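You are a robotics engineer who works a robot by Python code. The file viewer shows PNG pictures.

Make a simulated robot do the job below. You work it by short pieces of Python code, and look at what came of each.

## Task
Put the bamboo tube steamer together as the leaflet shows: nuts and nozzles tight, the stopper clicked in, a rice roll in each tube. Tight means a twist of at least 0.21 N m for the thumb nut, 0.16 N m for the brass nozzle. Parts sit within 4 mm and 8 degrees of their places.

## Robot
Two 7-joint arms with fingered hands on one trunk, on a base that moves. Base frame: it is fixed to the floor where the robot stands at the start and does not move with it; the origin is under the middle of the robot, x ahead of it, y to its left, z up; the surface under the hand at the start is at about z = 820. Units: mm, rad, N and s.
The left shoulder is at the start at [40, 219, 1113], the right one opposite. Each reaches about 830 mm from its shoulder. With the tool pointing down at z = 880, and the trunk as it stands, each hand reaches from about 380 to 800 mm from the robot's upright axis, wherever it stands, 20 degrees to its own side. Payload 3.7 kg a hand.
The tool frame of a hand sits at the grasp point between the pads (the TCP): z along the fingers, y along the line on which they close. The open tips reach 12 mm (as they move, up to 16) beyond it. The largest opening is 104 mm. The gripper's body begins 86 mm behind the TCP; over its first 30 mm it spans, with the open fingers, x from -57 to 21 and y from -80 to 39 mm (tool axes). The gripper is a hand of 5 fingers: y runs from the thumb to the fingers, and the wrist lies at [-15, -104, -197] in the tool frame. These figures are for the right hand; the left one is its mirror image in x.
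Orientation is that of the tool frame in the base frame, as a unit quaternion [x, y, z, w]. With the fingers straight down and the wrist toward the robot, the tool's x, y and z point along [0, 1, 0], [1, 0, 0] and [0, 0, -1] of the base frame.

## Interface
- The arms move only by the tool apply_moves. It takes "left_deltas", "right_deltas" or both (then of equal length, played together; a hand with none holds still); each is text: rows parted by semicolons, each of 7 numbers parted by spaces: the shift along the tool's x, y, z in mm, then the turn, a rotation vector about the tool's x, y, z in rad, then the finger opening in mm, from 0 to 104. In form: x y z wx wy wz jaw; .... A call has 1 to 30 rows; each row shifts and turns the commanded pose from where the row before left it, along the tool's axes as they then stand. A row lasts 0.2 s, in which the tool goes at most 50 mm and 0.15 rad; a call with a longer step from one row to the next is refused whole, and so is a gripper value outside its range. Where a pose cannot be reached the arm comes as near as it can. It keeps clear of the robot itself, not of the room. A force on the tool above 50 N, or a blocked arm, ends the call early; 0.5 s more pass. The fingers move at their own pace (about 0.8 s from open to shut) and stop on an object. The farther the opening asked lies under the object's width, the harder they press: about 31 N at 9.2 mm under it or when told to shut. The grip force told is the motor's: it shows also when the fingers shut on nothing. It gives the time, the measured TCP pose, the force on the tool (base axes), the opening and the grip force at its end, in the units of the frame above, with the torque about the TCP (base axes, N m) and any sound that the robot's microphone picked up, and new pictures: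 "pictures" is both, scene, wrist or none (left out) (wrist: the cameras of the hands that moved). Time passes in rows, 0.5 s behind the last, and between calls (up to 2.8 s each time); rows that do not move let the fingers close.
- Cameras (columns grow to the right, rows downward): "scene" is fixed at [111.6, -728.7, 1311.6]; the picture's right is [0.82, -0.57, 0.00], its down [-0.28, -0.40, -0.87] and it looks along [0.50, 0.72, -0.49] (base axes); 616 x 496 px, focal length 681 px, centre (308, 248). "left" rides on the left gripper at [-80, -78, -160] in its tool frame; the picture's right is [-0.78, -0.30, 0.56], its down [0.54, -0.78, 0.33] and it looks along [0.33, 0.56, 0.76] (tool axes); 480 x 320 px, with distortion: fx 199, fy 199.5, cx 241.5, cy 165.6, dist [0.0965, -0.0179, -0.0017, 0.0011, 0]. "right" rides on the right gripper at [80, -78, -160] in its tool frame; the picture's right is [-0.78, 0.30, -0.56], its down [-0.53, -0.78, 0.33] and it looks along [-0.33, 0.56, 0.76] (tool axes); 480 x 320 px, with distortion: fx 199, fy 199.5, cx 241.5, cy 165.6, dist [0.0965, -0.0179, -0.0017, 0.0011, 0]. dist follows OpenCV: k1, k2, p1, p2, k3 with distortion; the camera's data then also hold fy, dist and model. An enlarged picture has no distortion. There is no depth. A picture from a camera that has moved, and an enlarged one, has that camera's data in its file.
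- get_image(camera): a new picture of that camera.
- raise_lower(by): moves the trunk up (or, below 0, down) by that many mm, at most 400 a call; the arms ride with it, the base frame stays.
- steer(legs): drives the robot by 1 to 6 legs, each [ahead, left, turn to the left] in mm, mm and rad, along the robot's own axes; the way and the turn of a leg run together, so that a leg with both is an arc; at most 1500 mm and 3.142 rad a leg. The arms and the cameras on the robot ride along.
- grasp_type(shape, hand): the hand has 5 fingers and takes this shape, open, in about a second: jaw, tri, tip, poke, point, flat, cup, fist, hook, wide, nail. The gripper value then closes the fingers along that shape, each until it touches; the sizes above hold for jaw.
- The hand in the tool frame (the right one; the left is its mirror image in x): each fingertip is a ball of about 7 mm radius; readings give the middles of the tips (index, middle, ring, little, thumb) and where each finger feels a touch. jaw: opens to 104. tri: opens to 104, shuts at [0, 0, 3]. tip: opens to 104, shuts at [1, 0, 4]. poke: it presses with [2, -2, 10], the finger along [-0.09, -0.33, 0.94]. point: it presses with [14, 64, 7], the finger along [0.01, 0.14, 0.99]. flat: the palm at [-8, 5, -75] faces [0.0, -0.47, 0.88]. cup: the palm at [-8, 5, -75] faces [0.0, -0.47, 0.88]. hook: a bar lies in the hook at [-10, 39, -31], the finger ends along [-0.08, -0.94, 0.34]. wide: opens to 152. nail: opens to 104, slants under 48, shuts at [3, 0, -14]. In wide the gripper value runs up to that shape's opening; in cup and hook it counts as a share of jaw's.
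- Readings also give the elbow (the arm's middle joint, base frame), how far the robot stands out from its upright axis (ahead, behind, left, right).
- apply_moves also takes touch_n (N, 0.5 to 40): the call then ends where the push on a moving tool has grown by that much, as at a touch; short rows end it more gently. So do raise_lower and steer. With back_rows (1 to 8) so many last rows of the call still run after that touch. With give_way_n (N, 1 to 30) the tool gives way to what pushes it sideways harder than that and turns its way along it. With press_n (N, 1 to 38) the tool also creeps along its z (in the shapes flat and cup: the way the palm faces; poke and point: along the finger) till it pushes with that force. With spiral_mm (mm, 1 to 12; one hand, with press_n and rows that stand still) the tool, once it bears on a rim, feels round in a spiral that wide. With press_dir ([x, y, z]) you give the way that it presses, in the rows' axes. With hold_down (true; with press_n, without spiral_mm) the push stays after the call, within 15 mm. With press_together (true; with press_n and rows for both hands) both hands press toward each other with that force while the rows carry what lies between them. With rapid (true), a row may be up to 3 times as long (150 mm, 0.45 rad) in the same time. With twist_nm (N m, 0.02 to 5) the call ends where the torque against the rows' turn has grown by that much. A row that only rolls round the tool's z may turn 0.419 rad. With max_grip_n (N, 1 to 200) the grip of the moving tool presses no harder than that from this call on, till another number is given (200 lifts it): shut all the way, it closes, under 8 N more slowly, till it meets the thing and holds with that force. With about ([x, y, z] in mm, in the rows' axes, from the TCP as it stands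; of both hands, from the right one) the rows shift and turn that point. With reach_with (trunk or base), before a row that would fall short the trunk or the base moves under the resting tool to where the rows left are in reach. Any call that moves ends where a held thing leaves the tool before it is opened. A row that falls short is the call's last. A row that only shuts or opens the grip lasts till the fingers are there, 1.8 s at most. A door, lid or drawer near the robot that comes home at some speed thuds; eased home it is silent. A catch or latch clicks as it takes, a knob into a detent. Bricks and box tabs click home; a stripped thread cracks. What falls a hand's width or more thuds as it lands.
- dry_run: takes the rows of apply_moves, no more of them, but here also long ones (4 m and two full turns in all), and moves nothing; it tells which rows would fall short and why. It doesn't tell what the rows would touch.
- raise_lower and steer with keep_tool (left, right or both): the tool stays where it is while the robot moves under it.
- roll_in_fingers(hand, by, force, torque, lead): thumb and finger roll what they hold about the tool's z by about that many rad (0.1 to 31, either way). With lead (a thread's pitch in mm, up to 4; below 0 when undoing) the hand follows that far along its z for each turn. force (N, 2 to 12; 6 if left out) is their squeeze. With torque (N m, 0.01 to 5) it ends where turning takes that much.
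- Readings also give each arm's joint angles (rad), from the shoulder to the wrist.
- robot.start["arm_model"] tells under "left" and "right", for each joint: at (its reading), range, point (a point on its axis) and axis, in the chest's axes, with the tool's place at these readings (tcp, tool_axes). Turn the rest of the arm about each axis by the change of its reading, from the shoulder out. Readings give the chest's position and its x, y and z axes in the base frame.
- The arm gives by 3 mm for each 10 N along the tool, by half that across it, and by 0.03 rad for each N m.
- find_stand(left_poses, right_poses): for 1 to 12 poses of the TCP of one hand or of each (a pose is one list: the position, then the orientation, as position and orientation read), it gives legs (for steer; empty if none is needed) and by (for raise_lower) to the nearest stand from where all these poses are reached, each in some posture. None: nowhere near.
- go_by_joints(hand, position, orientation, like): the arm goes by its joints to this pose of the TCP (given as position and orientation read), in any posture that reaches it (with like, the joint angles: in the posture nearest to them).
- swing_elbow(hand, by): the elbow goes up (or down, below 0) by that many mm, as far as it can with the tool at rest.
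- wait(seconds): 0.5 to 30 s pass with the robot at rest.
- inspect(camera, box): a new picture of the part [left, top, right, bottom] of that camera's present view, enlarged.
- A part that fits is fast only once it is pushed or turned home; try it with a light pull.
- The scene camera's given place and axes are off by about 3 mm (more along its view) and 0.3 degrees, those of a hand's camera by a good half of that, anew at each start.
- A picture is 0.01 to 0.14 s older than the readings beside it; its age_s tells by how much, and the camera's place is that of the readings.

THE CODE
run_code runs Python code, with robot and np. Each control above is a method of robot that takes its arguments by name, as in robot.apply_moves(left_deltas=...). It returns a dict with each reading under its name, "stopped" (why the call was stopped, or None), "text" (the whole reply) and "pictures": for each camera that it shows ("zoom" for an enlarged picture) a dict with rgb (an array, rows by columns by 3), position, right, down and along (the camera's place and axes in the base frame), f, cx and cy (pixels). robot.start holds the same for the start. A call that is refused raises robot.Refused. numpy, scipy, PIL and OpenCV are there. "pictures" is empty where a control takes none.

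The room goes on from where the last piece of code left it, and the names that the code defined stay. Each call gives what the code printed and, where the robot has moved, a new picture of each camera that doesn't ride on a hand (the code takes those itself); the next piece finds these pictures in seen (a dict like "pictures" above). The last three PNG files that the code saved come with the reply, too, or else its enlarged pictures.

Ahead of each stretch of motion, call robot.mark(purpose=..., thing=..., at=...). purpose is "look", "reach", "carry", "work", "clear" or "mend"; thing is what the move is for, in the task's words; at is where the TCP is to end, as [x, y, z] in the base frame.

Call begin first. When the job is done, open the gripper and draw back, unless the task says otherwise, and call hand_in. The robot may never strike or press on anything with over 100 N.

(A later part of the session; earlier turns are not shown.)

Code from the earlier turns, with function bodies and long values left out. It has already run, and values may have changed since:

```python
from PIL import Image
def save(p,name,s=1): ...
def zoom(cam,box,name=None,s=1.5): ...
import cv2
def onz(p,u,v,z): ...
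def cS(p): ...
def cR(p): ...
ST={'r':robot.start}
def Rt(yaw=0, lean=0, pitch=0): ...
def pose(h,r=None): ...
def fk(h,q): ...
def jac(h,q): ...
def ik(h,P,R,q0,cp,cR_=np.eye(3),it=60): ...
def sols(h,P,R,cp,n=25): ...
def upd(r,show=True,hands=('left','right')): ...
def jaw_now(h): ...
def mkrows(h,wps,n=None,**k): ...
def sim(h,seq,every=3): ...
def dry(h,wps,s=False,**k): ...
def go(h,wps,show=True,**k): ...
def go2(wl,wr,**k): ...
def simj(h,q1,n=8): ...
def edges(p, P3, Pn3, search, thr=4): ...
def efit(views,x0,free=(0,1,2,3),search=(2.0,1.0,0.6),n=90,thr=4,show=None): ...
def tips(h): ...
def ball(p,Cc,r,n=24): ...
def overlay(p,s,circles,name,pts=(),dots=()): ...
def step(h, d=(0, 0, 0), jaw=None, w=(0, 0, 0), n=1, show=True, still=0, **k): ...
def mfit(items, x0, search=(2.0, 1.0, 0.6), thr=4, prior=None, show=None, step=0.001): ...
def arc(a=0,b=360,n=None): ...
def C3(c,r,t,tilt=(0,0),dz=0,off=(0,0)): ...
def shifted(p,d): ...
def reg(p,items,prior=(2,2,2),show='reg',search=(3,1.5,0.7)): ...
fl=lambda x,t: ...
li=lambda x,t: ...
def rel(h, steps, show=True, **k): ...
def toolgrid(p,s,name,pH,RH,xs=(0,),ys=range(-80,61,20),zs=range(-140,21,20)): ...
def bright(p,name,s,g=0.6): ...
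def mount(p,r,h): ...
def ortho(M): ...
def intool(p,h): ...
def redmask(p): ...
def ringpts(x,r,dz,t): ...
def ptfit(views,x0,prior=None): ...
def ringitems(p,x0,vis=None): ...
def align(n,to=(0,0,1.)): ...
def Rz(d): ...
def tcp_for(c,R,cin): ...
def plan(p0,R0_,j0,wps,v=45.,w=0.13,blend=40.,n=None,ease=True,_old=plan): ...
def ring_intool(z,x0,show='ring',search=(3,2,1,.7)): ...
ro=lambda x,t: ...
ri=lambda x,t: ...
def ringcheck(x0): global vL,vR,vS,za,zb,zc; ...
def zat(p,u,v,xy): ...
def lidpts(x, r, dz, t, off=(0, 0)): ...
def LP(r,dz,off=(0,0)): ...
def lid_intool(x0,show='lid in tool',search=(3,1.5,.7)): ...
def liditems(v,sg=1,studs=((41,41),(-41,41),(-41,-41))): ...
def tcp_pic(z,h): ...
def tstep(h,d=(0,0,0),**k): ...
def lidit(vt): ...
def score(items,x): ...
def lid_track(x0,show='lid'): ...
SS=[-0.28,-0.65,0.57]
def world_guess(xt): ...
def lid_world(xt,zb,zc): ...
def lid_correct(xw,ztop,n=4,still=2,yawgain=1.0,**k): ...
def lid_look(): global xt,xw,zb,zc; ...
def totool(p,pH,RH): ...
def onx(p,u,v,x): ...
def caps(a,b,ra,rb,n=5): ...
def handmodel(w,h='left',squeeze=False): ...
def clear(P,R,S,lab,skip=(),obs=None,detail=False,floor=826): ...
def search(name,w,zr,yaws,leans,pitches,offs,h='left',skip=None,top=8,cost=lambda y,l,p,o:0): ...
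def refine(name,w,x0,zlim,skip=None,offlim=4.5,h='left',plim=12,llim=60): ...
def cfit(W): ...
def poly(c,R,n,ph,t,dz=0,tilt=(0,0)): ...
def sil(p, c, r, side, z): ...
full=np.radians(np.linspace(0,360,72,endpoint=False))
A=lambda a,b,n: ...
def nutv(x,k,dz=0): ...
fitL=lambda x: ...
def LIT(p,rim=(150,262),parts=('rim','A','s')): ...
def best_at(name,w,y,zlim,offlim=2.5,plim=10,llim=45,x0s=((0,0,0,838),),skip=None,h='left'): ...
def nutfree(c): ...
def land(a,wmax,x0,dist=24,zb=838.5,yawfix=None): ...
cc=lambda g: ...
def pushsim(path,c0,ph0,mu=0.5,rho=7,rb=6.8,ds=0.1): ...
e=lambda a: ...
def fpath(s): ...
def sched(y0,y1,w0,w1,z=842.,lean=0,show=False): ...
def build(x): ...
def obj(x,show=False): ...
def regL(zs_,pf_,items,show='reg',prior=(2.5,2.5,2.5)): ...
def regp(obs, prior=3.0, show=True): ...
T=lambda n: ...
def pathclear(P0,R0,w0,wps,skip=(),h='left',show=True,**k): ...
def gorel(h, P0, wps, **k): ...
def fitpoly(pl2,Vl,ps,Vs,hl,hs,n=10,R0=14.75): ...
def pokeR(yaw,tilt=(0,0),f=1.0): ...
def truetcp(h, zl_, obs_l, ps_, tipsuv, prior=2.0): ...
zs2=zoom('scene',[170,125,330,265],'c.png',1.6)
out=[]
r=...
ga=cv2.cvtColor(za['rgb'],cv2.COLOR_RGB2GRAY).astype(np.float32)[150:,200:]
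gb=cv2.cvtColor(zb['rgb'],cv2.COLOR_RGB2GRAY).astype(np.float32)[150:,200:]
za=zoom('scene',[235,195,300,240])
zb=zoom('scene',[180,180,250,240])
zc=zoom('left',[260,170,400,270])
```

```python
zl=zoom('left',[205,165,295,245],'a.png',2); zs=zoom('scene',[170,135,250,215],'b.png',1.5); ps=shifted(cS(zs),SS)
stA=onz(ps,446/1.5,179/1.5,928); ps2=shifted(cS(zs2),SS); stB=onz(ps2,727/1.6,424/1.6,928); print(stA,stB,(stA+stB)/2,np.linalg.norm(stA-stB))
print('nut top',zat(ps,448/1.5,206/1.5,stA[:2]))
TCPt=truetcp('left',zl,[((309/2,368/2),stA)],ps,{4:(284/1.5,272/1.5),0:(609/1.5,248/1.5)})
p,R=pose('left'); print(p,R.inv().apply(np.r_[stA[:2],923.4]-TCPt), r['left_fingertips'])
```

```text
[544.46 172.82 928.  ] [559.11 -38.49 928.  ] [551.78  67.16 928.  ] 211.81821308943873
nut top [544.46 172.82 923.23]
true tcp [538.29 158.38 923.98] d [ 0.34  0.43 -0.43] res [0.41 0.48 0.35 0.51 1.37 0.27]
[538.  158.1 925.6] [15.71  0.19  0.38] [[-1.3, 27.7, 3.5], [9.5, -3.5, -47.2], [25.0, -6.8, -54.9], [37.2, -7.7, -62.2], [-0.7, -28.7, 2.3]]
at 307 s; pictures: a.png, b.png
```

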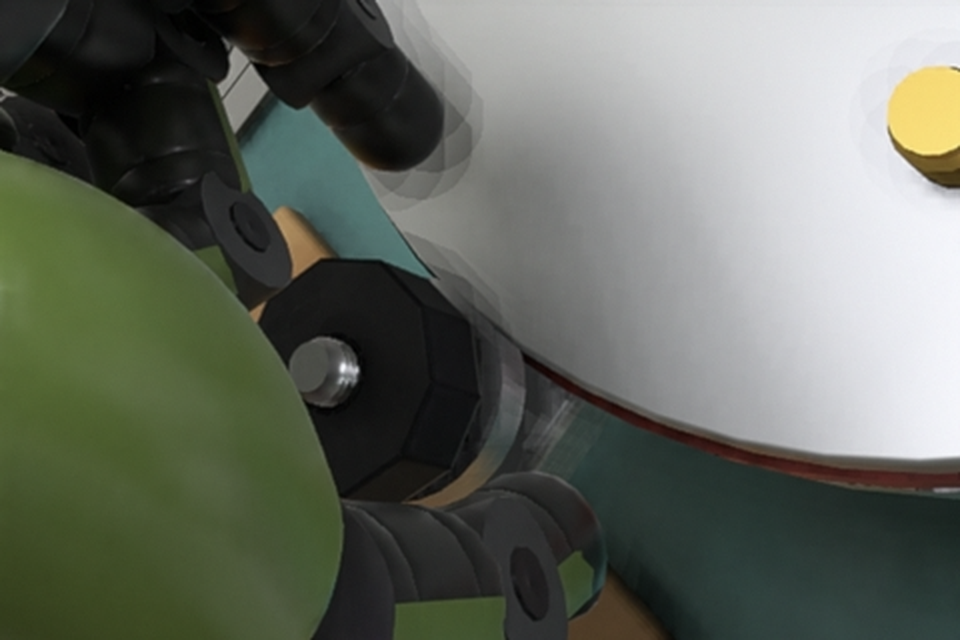

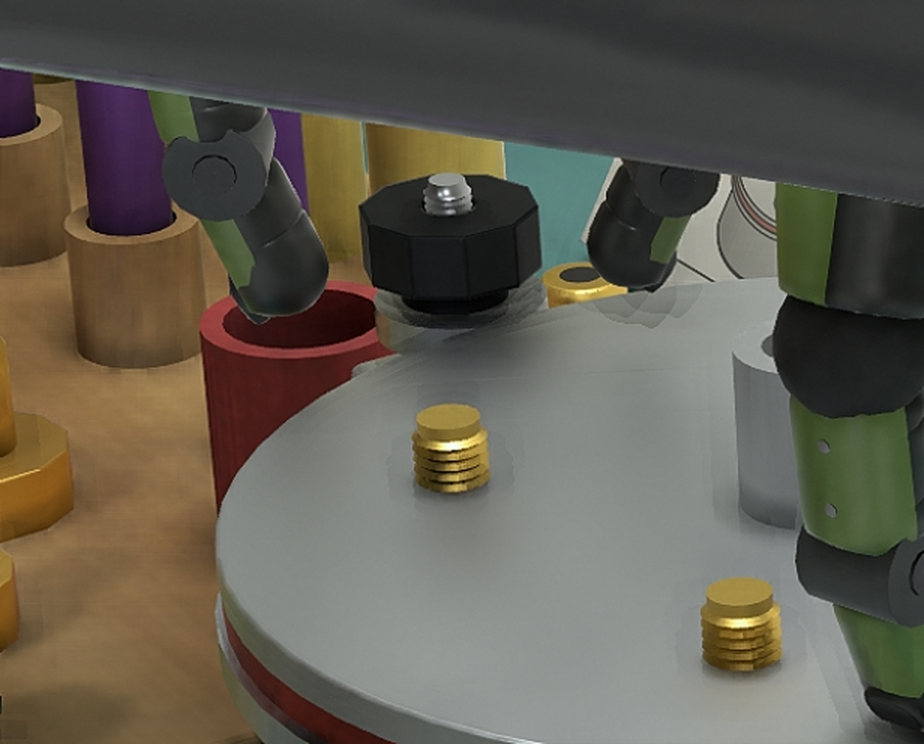

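```python
TCPt=truetcp('left',zl,[((309/2,368/2),stA)],ps,{4:(284/1.5,272/1.5),0:(631/1.5,247/1.5)})
Rn=Rt(-22); tgt=np.r_[stA[:2],920.3]-Rn.apply([-0.9,-0.3,0]); dv=tgt-TCPt; w_=(Rn*R.inv()).as_rotvec(); print(dv,w_)
r=rel('left',[(dv*[.6,.6,.3],w_,42),(dv*[.4,.4,.7],None,36),((0,0,0),None,36)])
zl=zoom('left',[205,165,295,245],'a.png',2); zs=zoom('scene',[170,135,250,215],'b.png',1.5); ps=shifted(cS(zs),SS); print(r['left_fingertips'])
```

```text
true tcp [539.4  158.63 923.19] d [ 1.45  0.68 -1.22] res [0.13 0.07 0.14 0.3  0.02 0.03]
[ 5.68 14.91 -2.89] [0.01 0.   0.01]
left p [545.2 182.2 920.2] yaw -21.0 z [-0.    0.01 -1.  ] F [-0.1, -1.3, -0.3] T [-0.02, 0.03, -0.01] w 35.8 g 0.1 elb [288.4, 473.8, 1103.7] q [0.691, 1.119, -0.942, 2.288, 0.759, -1.166, 0.737]
  * right_touch : [[2.3, 30.6, 12.3], None, None, None, [-4.3, -30.1, 10.8]]
  * left joints allow a turn about the tool's z of : [3.84, -1.92]
  t 307.9 chest [141.6, -23.9, 1213.0]
[[-1.0, 25.0, 3.6], [7.7, -3.5, -48.1], [25.2, -7.4, -55.8], [37.2, -7.7, -62.2], [-0.5, -23.8, 2.9]]
at 308 s; pictures: scene, a.png, b.png
```

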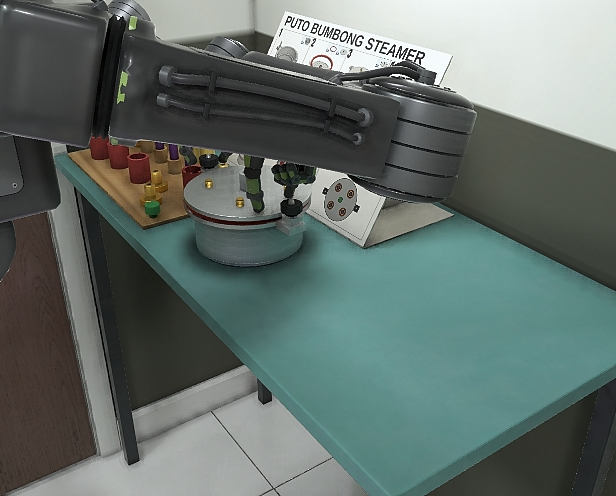

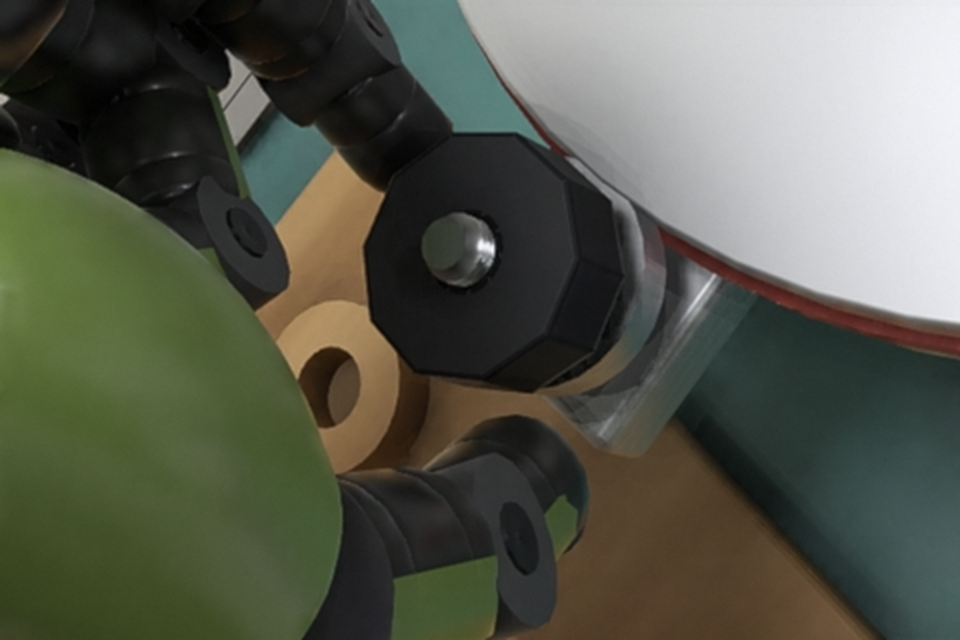

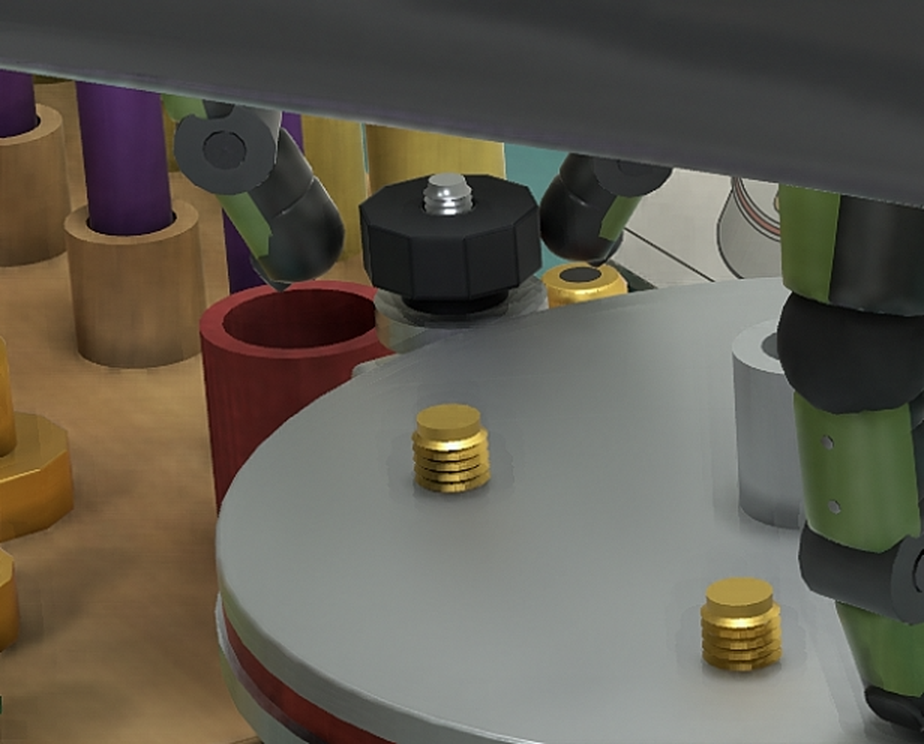

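```python
TCPt=truetcp('left',zl,[((443/2,249/2),stA)],ps,{4:(301/1.5,238/1.5),0:(583/1.5,222/1.5)})
p,R=pose('left'); print(R.inv().apply(np.r_[stA[:2],923.3]-TCPt))
tgt=np.r_[stA[:2],920.3]-Rn.apply([-0.9,-0.3,0]); dv=tgt-TCPt; w_=(Rn*R.inv()).as_rotvec(); print(dv,w_)
r=rel('left',[(dv*.6,w_,36),(dv*.4,None,36),((0,0,0),None,36)])
zl=zoom('left',[205,165,295,245],'a.png',2); zs=zoom('scene',[170,135,250,215],'b.png',1.5); ps=shifted(cS(zs),SS); print(r['left_fingertips'])
```

```text
true tcp [546.73 181.9  918.94] d [ 0.76  0.19 -0.28] res [0.01 0.02 0.45 0.12 0.38 0.09]
[-9.24  1.11 -4.49]
[-1.66 -8.36  1.36] [-0.01 -0.   -0.02]
left p [544.  173.2 921.6] yaw -22.0 z [ 0.  0. -1.] F [0.2, -0.4, 0.6] T [-0.02, -0.01, 0.0] w 35.1 g 0.0 elb [290.5, 471.6, 1099.2] q [0.691, 1.105, -0.944, 2.295, 0.757, -1.164, 0.735]
  * right_touch : [[1.9, 29.7, 12.7], None, None, None, [-6.2, -31.6, 10.7]]
  * left joints allow a turn about the tool's z of : [3.84, -1.92]
  t 309.0 chest [141.7, -23.8, 1213.1]
[[-0.7, 26.0, 3.8], [7.7, -3.5, -48.1], [25.5, -6.9, -54.7], [37.2, -7.7, -62.2], [-0.1, -26.3, 2.9]]
at 309 s; pictures: scene, a.png, b.png
```

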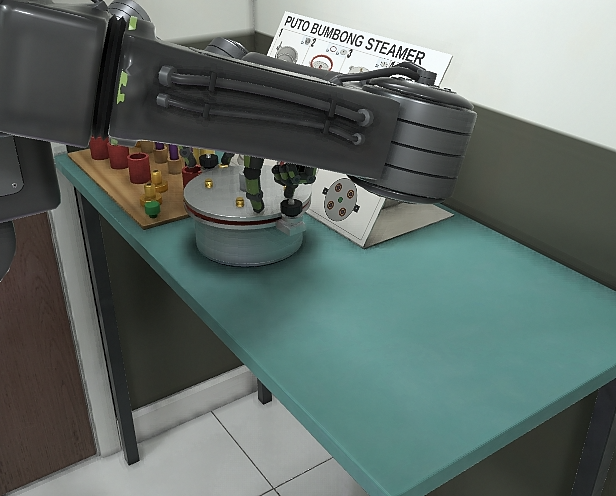

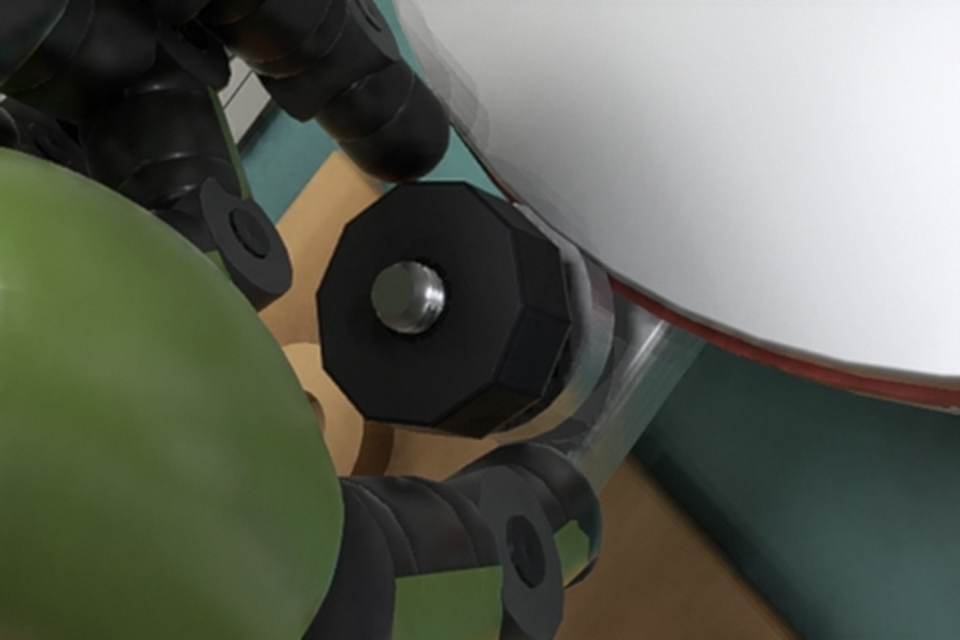

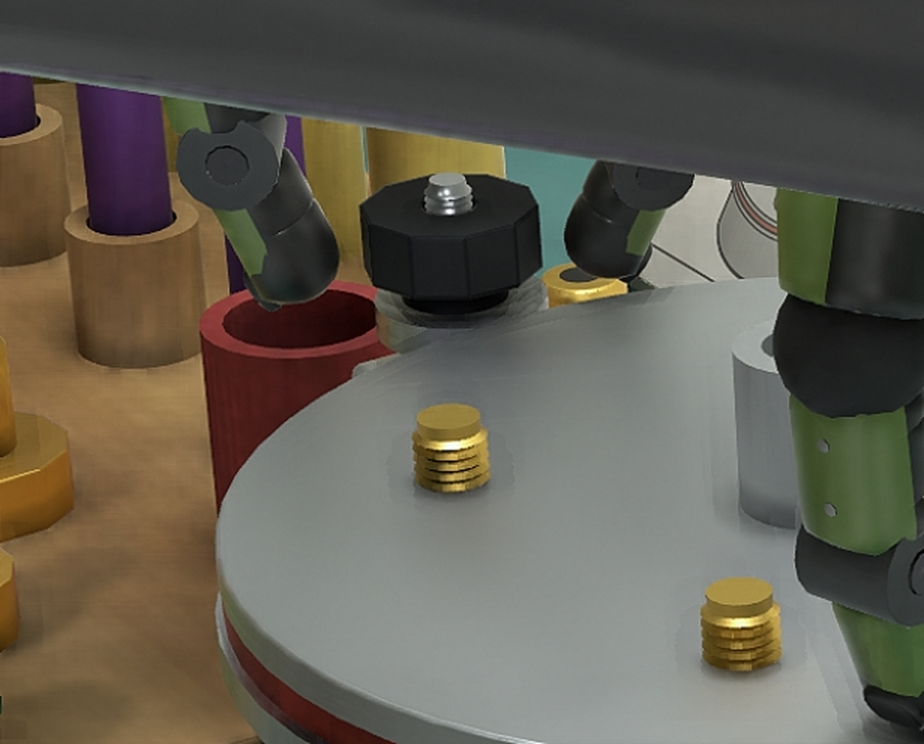

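```python
robot.mark(purpose='work',thing='second thumb nut (tighten)',at=[544,173,920])
def roll(h,by,force,torque,lead,box=[170,135,250,215]):
    global zl,zs,r
    k=dict(hand=h,by=by,force=force,torque=torque)
    if lead: k['lead']=lead
    r=robot.roll_in_fingers(**k); upd(r,hands=(h,)); print(r[h+'_fingertips'][0],r[h+'_fingertips'][4]); print(r['text'].split('chest axes')[1][70:])
    zl=zoom(h,[205,165,295,245] if h=='left' else [188,165,278,245],'a.png',2); zs=zoom('scene',box,'b.png',1.5)
roll('left',2.5,9,0.26,1.5)
```

```text
left p [544.  173.2 921.1] yaw -22.3 z [-0.  0. -1.] F [-0.3, -0.8, 0.0] T [-0.01, -0.02, -0.01] w 25.0 g 0.1 elb [291.3, 471.6, 1100.0] q [0.689, 1.108, -0.944, 2.293, 0.766, -1.159, 0.73]
  * left_mean force : [-1.38, 1.13, 0.74]
  * right_mean force : [-0.72, -1.41, 23.18]
  * right_touch : [[2.6, 30.7, 10.7], None, None, None, [3.1, -32.3, 11.1]]
  * fingers rolled : 3.229
  * strokes : 3
  t 318.6 chest [142.1, -24.1, 1212.7]
[-7.8, 21.0, 3.3] [8.3, -19.0, 3.2]
.0]]
fingers rolled: 3.229
strokes: 3
at 319 s; pictures: scene, a.png, b.png
```

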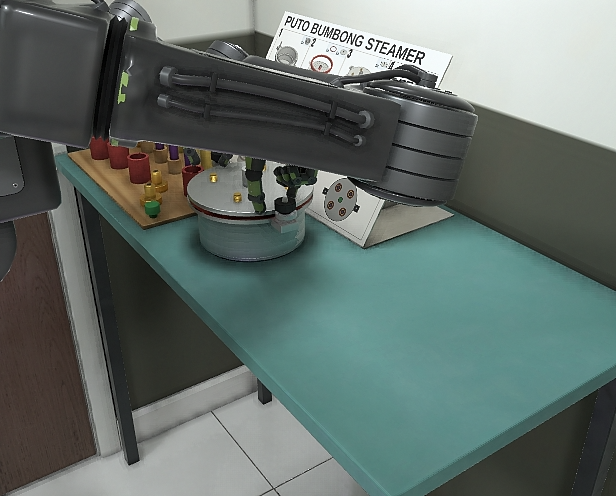

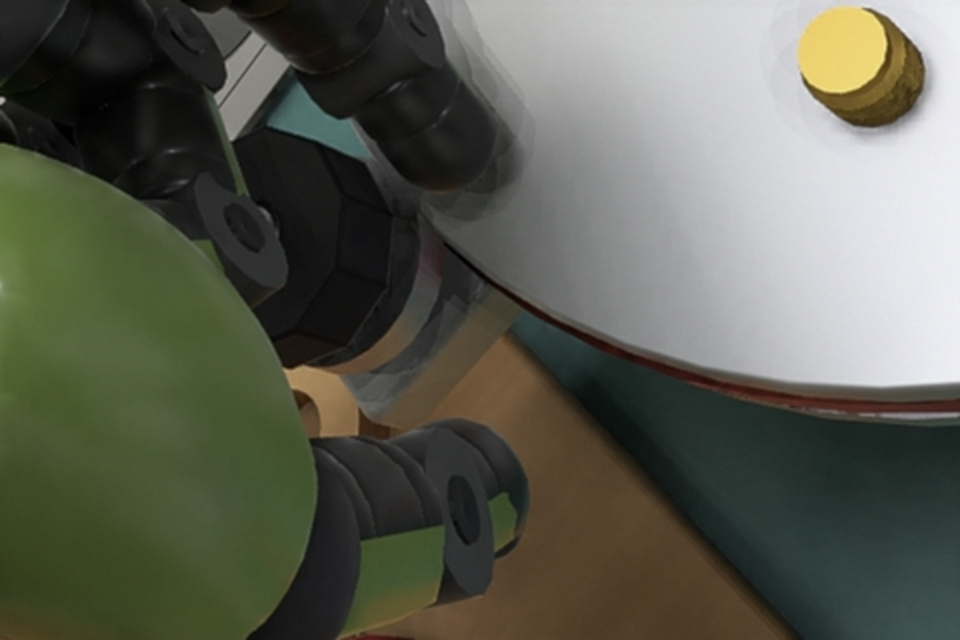

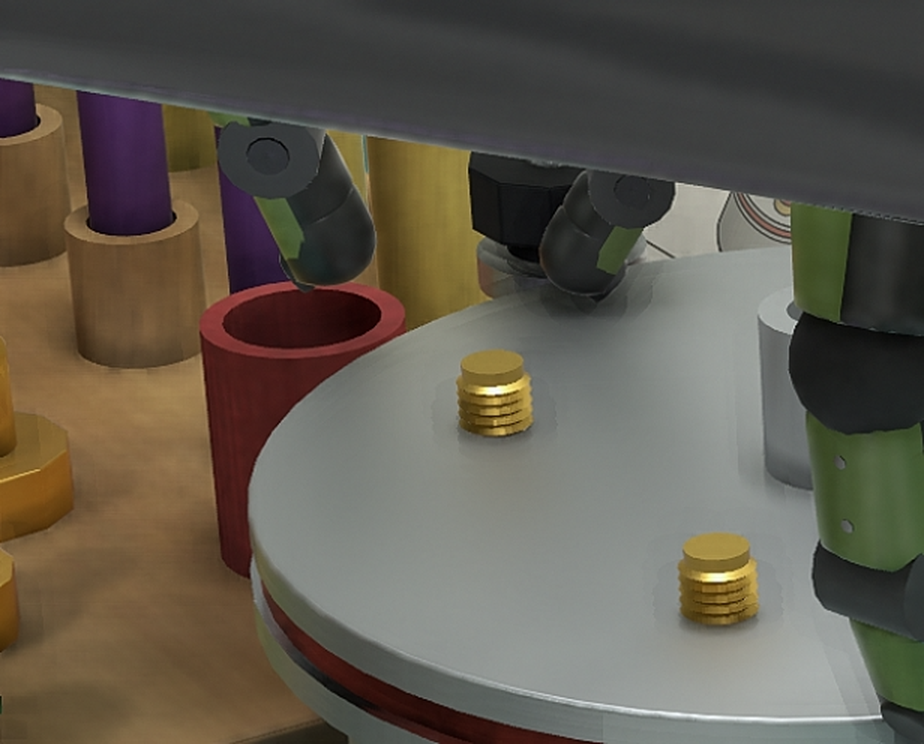

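```python
zs2=zoom('scene',[170,125,330,265],'b.png',1.6)
pR=robot.get_image(camera='right')['pictures']['right']; save(pR,'a.png',2)
pL=robot.get_image(camera='left')['pictures']['left']; save(pL,'c.png',2)
print(r['right_ft_force'],r['right_position'],r['right_fingertips'])
```

```text
[1.8, -1.1, 14.2] [557.6, -3.7, 917.2] [[-0.2, 29.2, 4.8], [-9.5, -3.8, -47.0], [-24.9, -7.8, -55.1], [-35.8, -8.6, -61.0], [0.1, -29.8, 2.7]]
at 319 s; pictures: b.png, a.png, c.png
```

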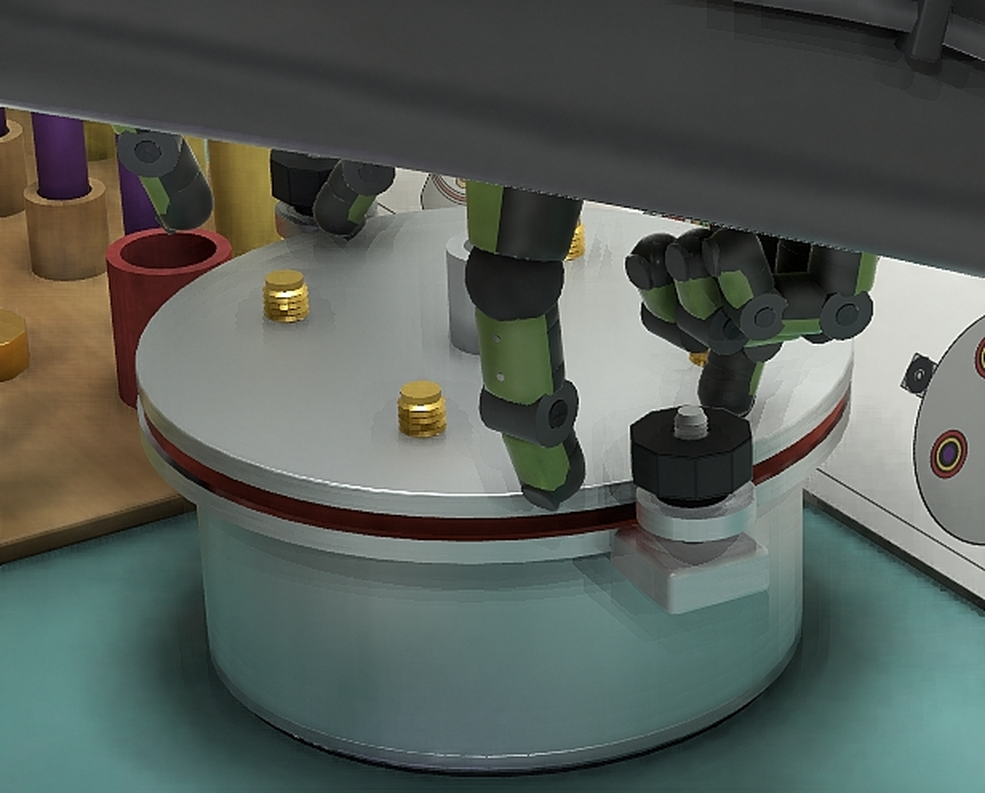

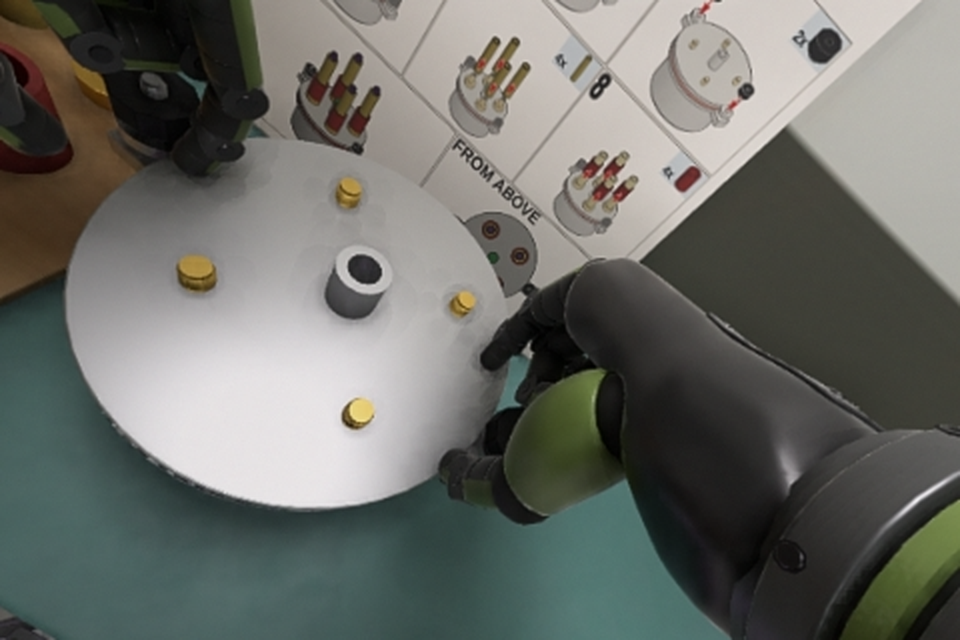

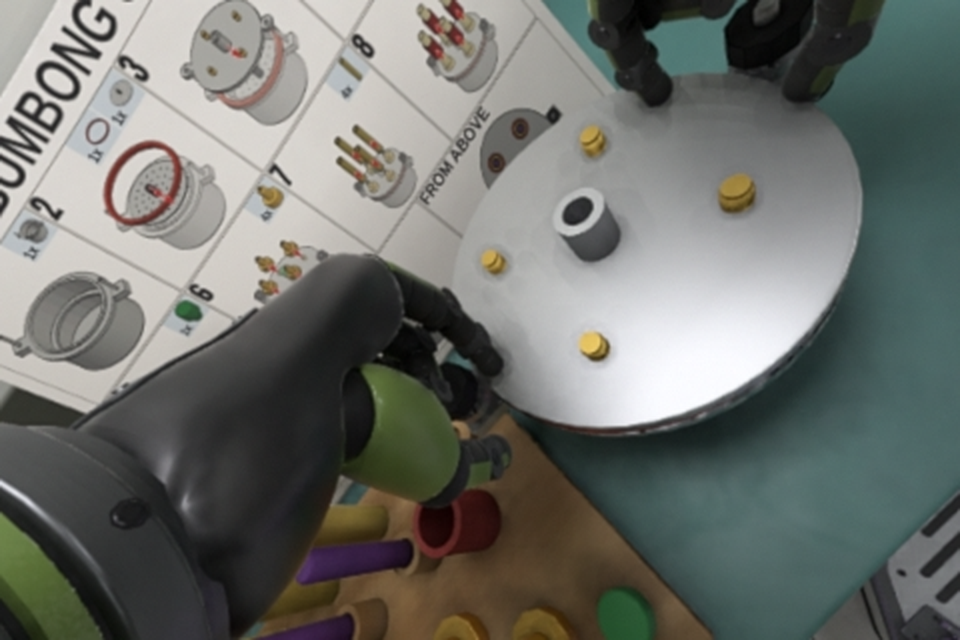

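```python
ps2=shifted(cS(zs2),SS); stB=onz(ps2,690/1.6,410/1.6,928); s1=onz(ps2,285/1.6,276/1.6,917.6); s2=onz(ps2,421/1.6,388/1.6,917.6); print(stB,s1,s2)
yw=np.degrees(np.arctan2(-(s1-s2)[0],(s1-s2)[1])); c0=(s1+s2)/2+Rz(yw).apply([41,0,0]); print(c0,yw)
def lidfit(p,x0,rim=(110,262),studs=((-41,41),(-41,-41)),extra=(),prior=(2,2,1,1,1,2)):
    return mfit([(p,lambda x,t:lidpts(x,92.6,0,t),A(*rim,80))]+[(p,lambda x,t,o=o:lidpts(x,4.6,11.3,t,o),full[::3]) for o in studs]+list(extra),x0,search=(2,1,0.6),prior=prior,show='lid')
xl=lidfit(ps2,np.r_[c0[:2],906.5,0.4,0,yw],rim=(120,235))
for o in((0,105.8),(0,-105.8)): print(lidpts(xl,0,0,np.array([0.]),o))
print('displacement',xl[:2]-[537,49.9])
overlay(ps2,1.6,[],'a.png',dots=[lidpts(xl,92.6,0,full),lidpts(xl,14.44,0,full[::3],(0,105.8)),lidpts(xl,14.44,0,full[::3],(0,-105.8))])
```

```text
[556.17 -27.01 928.  ] [525.97 122.15 917.6 ] [520.63  40.2  917.6 ]
[564.21  78.51 917.6 ] -3.731789531118195
lid [562.39  75.18 907.33   0.09   0.18  -3.8 ] [(80, 0.05), (24, 0.13), (24, 0.13)]
[[569.41 180.75 907.47]]
[[555.38 -30.38 907.2 ]]
displacement [25.39 25.28]
at 319 s; pictures: a.png
```

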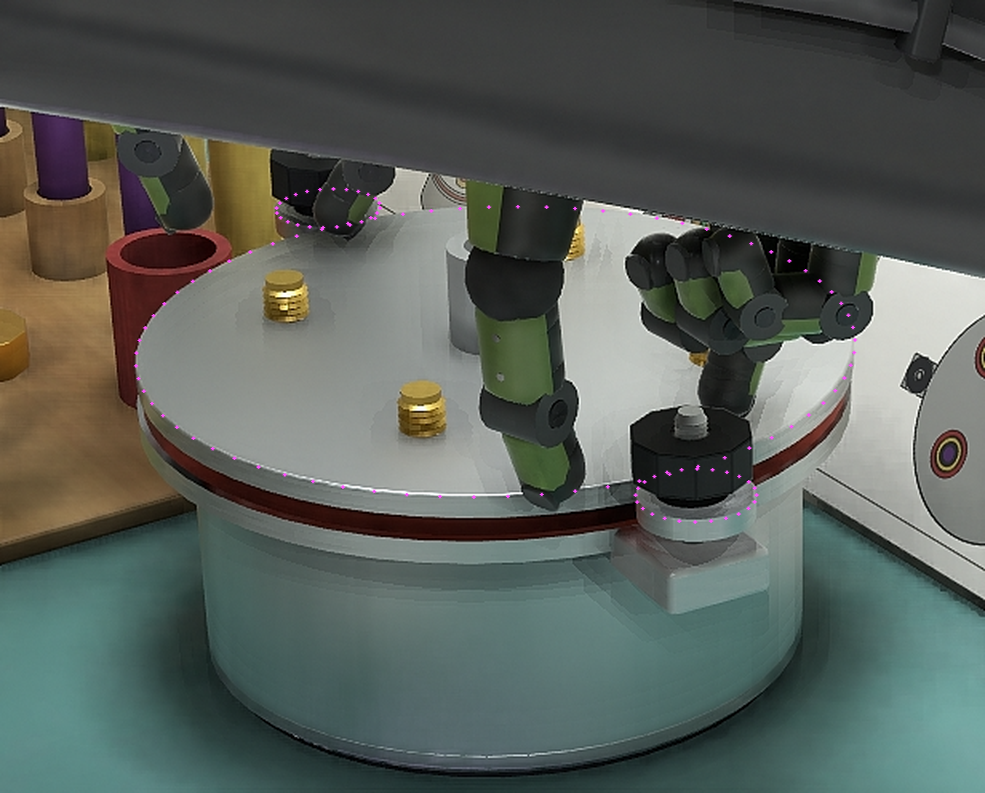

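```python
zb=zoom('scene',[255,180,315,240],'a.png',1.5); pb=shifted(cS(zb),SS)
zl=zoom('left',[185,165,275,245],'b.png',2)
zr=zoom('right',[40,10,130,90],'c.png',2)
pr_,Rr=pose('right')
for yw in (25,40,55):
    dry('right',[(pr_+[0,0,22],None,None,8),((556.5,-26,938),Rt(yw),38,8),((556.5,-26,920),Rt(yw),38),((536,-55,920),Rt(yw),38)],s=(yw==40),v=20)
```

```text
7 rows: every row is in reach
9 rows: every row is in reach
   0 [558.  -4. 925.] e0.1 elb [ 467. -352. 1126.] [ 1.28  0.4  -1.61  2.07 -2.54  1.42 -1.6 ]
   3 [557. -16. 939.] e0.0 elb [ 462. -379. 1150.] [ 1.36  0.5  -1.63  2.09 -2.42  1.23 -1.9 ]
   6 [547. -39. 921.] e0.0 elb [ 447. -408. 1154.] [ 1.36  0.6  -1.68  2.11 -2.38  1.07 -2.14]
   8 [536. -55. 920.] e0.1 elb [ 437. -423. 1154.] [ 1.35  0.66 -1.69  2.17 -2.39  1.07 -2.13]
11 rows: every row is in reach
at 319 s; pictures: scene, a.png, b.png, c.png
```

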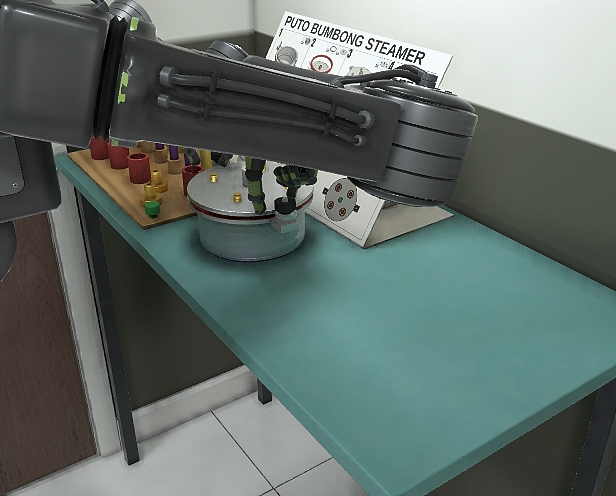

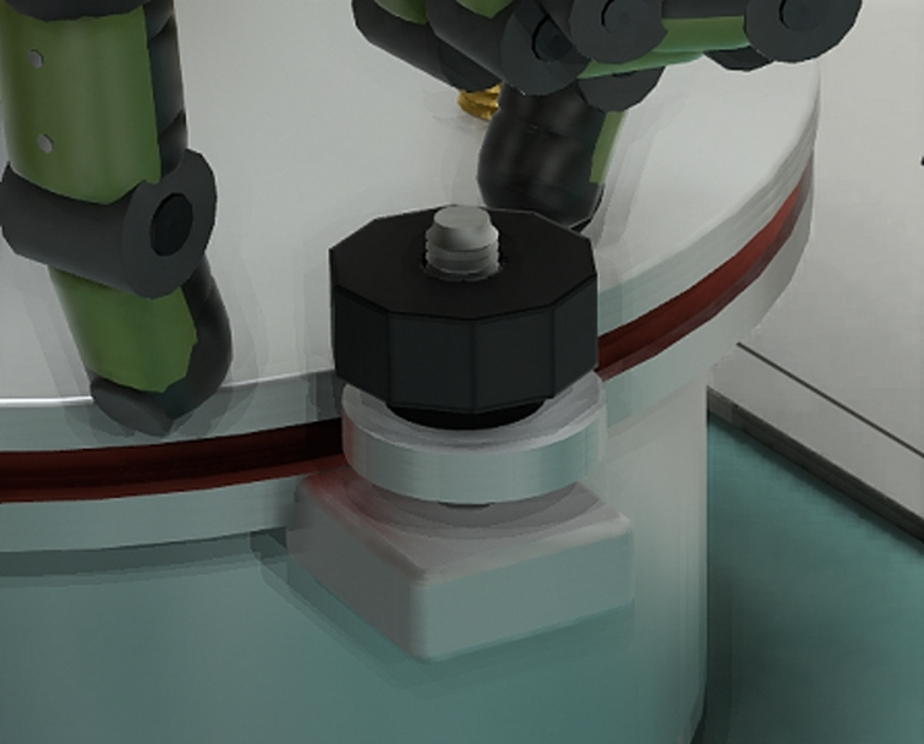

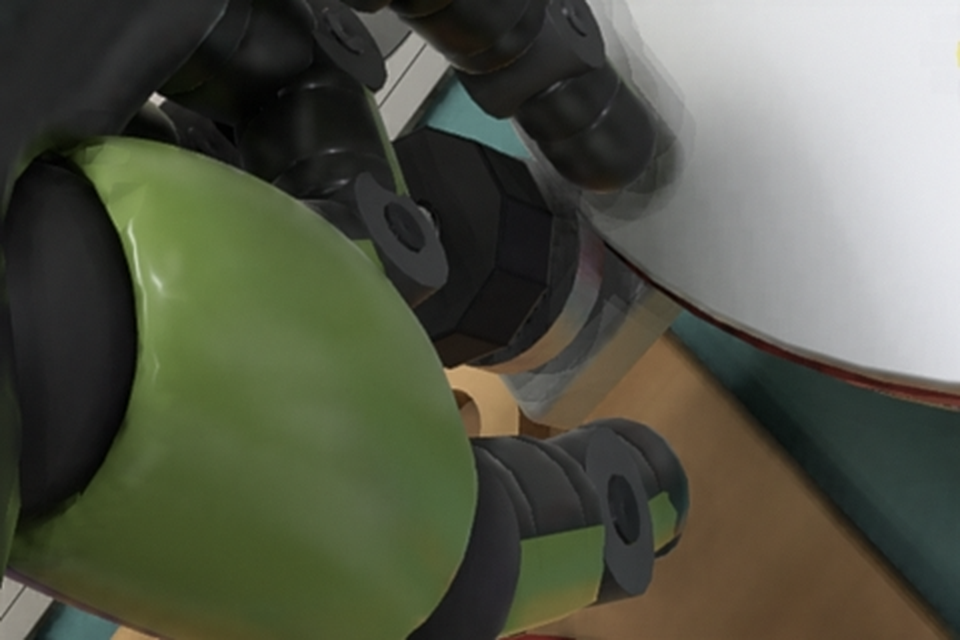

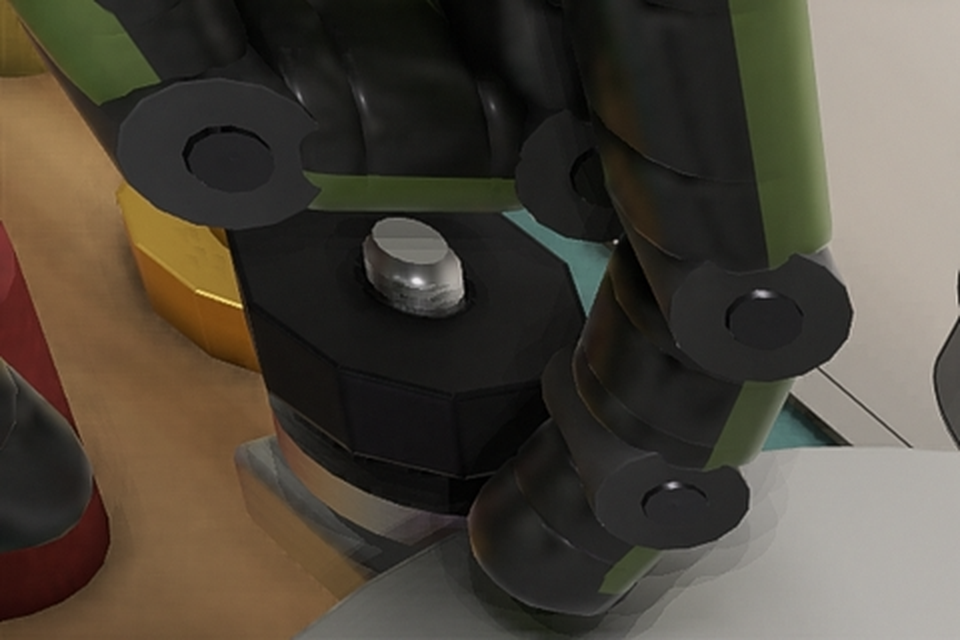

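```python
def phase(p,V,z,c=None,n=10):
    W=np.array([onz(p,u,v,z) for u,v in V]); cc_,r_=cfit(W); c=cc_ if c is None else c
    an=np.arctan2(W[:,1]-c[1],W[:,0]-c[0]); ph=np.degrees(np.angle(np.exp(1j*an*n).sum()))/n
    print('centre',cc_,'R %.1f'%r_,'vertex phase %.1f'%ph,(np.degrees(an)%(360/n)).round()); return cc_,ph
stB=onz(pb,460/1.5,219/1.5,928); print(stB,zat(pb,463/1.5,263/1.5,stB[:2]))
cB,phB=phase(pb,np.array([(331,250),(375,219),(528,211),(590,241),(596,276),(550,308),(471,320),(390,315),(335,287)])/1.5,922.3)
pr2=cR(zr); stA=onz(pr2,408/2,240/2,928); print('A by right cam',stA, zat(pr2,417/2,281/2,stA[:2]))
cA,phA=phase(pr2,np.array([(250,305),(338,368),(453,394),(583,318),(566,265)])/2,923.0)
print([phB+18+36*k for k in range(-1,3)],[phA+18+36*k for k in range(-3,2)])
```

```text
[555.64 -27.98 928.  ] [555.85 -28.11 922.76]
centre [556.4  -27.13] R 14.9 vertex phase -10.7 [25. 25. 28. 23. 24. 24. 25. 26. 26.]
A by right cam [571.05 184.02 928.  ] [571.28 183.85 923.13]
centre [571.07 184.37] R 14.9 vertex phase -11.1 [26. 25. 24. 28. 21.]
[np.float64(-28.712429270027904), np.float64(7.287570729972094), np.float64(43.287570729972096), np.float64(79.28757072997209)] [np.float64(-101.10664746986741), np.float64(-65.10664746986741), np.float64(-29.106647469867408), np.float64(6.893352530132592), np.float64(42.89335253013259)]
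at 319 s; pictures: none, as the robot has not moved
```

```python
pl_,Rl=pose('left'); pr_,Rr=pose('right')
off=pr_-np.array([553.5,-1.3,914.5])   # the right hand stands off its commanded pose
wl=[(pl_+Rl.apply([2,16,-1.5]),None,46,6),((570.5,184.7,921.8),Rt(-29),36)]
wr=[(pr_+[0,0,24],None,None,8),(np.array([557.5,-25.8,940])+off,Rt(43),38)]
robot.mark(purpose='mend',thing='pot (take it by both thumb nuts to slide it back)',at=[571,184,921])
r=go2(wl,wr,v=14)
zl=zoom('left',[205,165,295,245],'a.png',2)
zr=zoom('right',[185,165,275,245],'c.png',2)
zs2=zoom('scene',[170,125,330,265],'b.png',1.6)
```

```text
left p [570.7 185.1 921.8] yaw -29.1 z [-0. -0. -1.] F [0.5, -0.3, 1.1] T [-0.04, 0.02, 0.0] w 37.7 g 0.0 elb [294.6, 470.0, 1106.2] q [0.735, 1.115, -0.937, 2.171, 0.925, -1.054, 0.492]
right p [556.3 -26.2 932.7] yaw 42.9 z [-0.02 -0.01 -1.  ] F [0.9, 0.5, -0.5] T [0.01, 0.01, 0.02] w 39.6 g 0.0 elb [452.5, -397.8, 1166.3] q [1.403, 0.565, -1.663, 2.058, -2.262, 1.044, -2.229]
  * left joints allow a turn about the tool's z of : [3.491, -2.269]
  * right joints allow a turn about the tool's z of : [5.585, -0.349]
  t 321.5 chest [143.8, -22.6, 1213.1]
at 321 s; pictures: scene, a.png, c.png, b.png
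```

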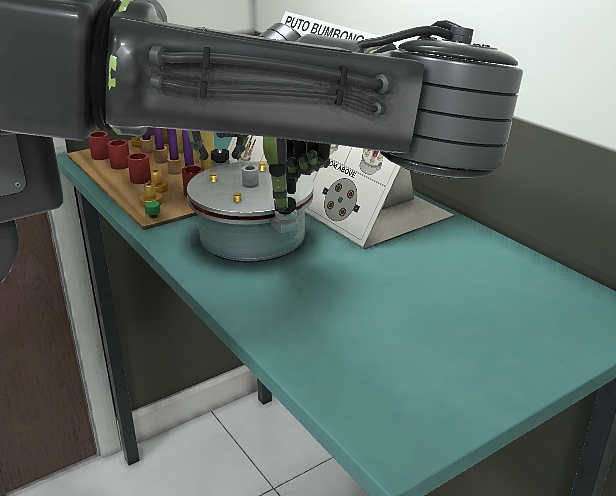

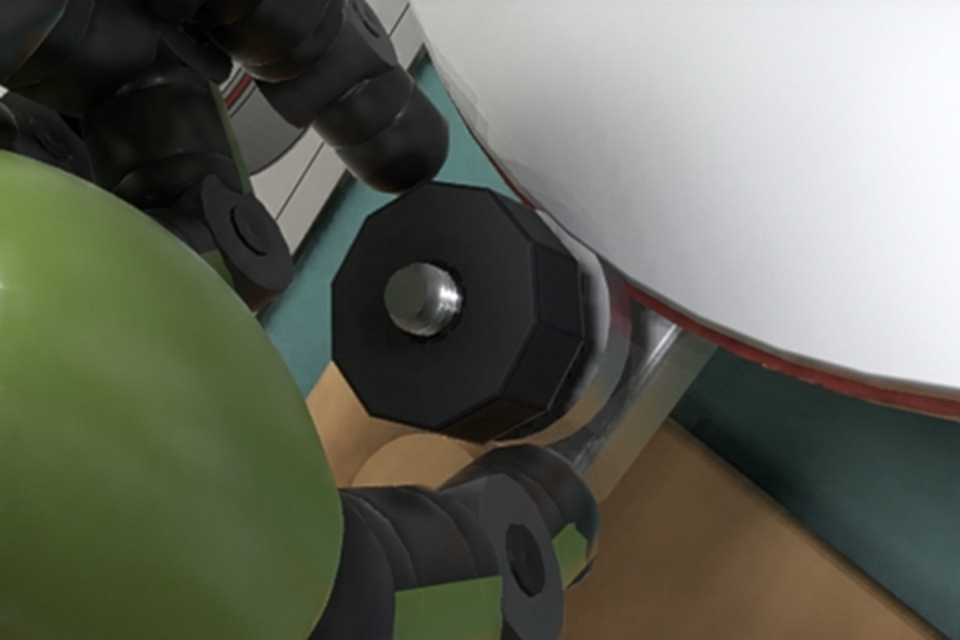

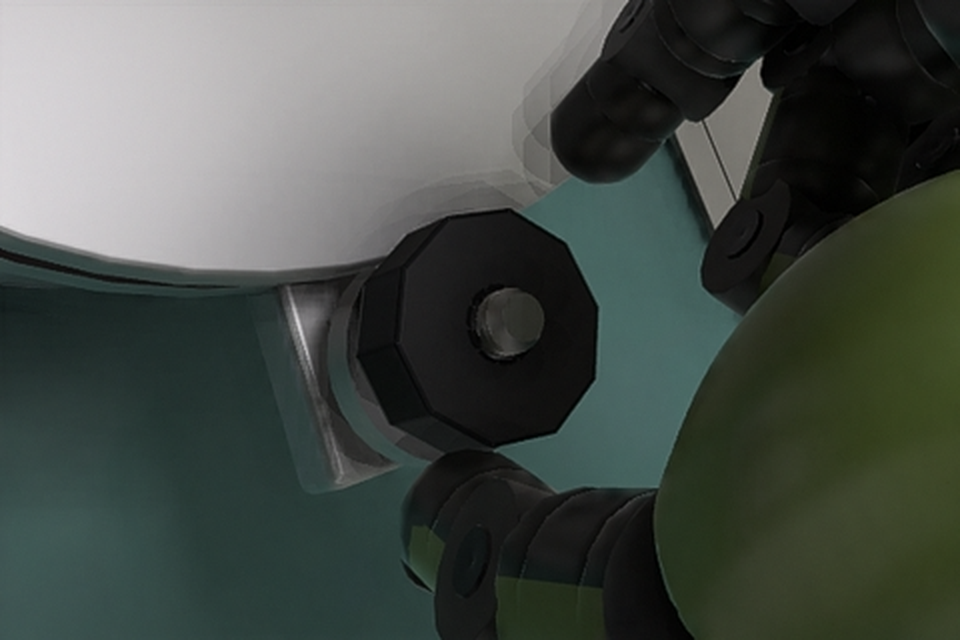

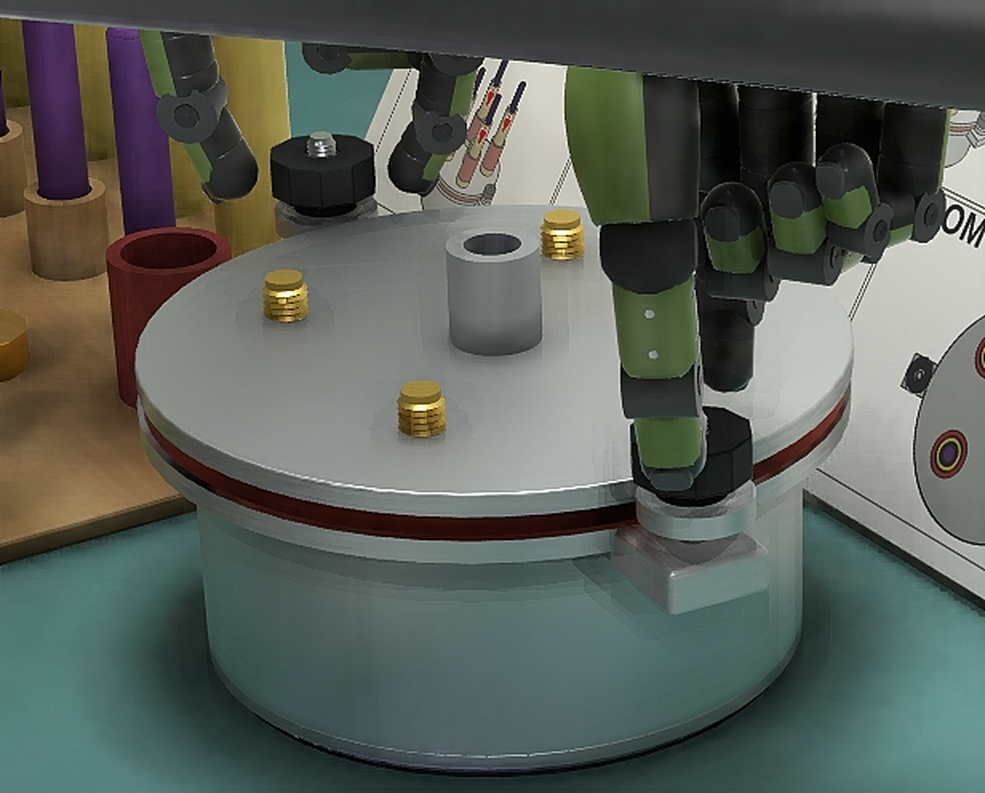

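```python
ps2=shifted(cS(zs2),SS); stB=np.array([556.0,-27.6,928]); stA=onz(ps2,319/1.6,137/1.6,928); print(stA)
TL=truetcp('left',zl,[((405/2,298/2),stA)],ps2,{4:(231/1.6,176/1.6),0:(412/1.6,168/1.6)})
TR=truetcp('right',zr,[((522/2,320/2),stB)],ps2,{0:(726/1.6,367/1.6)})
pl_,Rl=pose('left'); pr_,Rr=pose('right')
print(Rl.inv().apply(np.r_[stA[:2],923.1]-TL),Rr.inv().apply(np.r_[stB[:2],922.5]-TR))
dl=np.r_[stA[:2],920.3]-Rl.apply([-0.3,-0.2,0])-TL; dr=np.r_[stB[:2],919.8]-Rt(43).apply([0.3,-0.3,0])-TR; print(dl,dr)
```

```text
[568.91 182.68 928.  ]
true tcp [569.87 183.7  921.02] d [-1.4  -1.28 -1.07] res [0.1  0.15 0.04 0.39 0.3  0.14]
true tcp [557.98 -28.03 931.68] d [ 0.02 -1.04 -1.13] res [0.13 0.01 0.2  0.21]
[-1.37 -0.34 -2.08] [ 1.59 -0.97  9.22]
[-0.64 -0.85 -0.72] [ -1.56   0.41 -11.88]
at 321 s; pictures: none, as the robot has not moved
```

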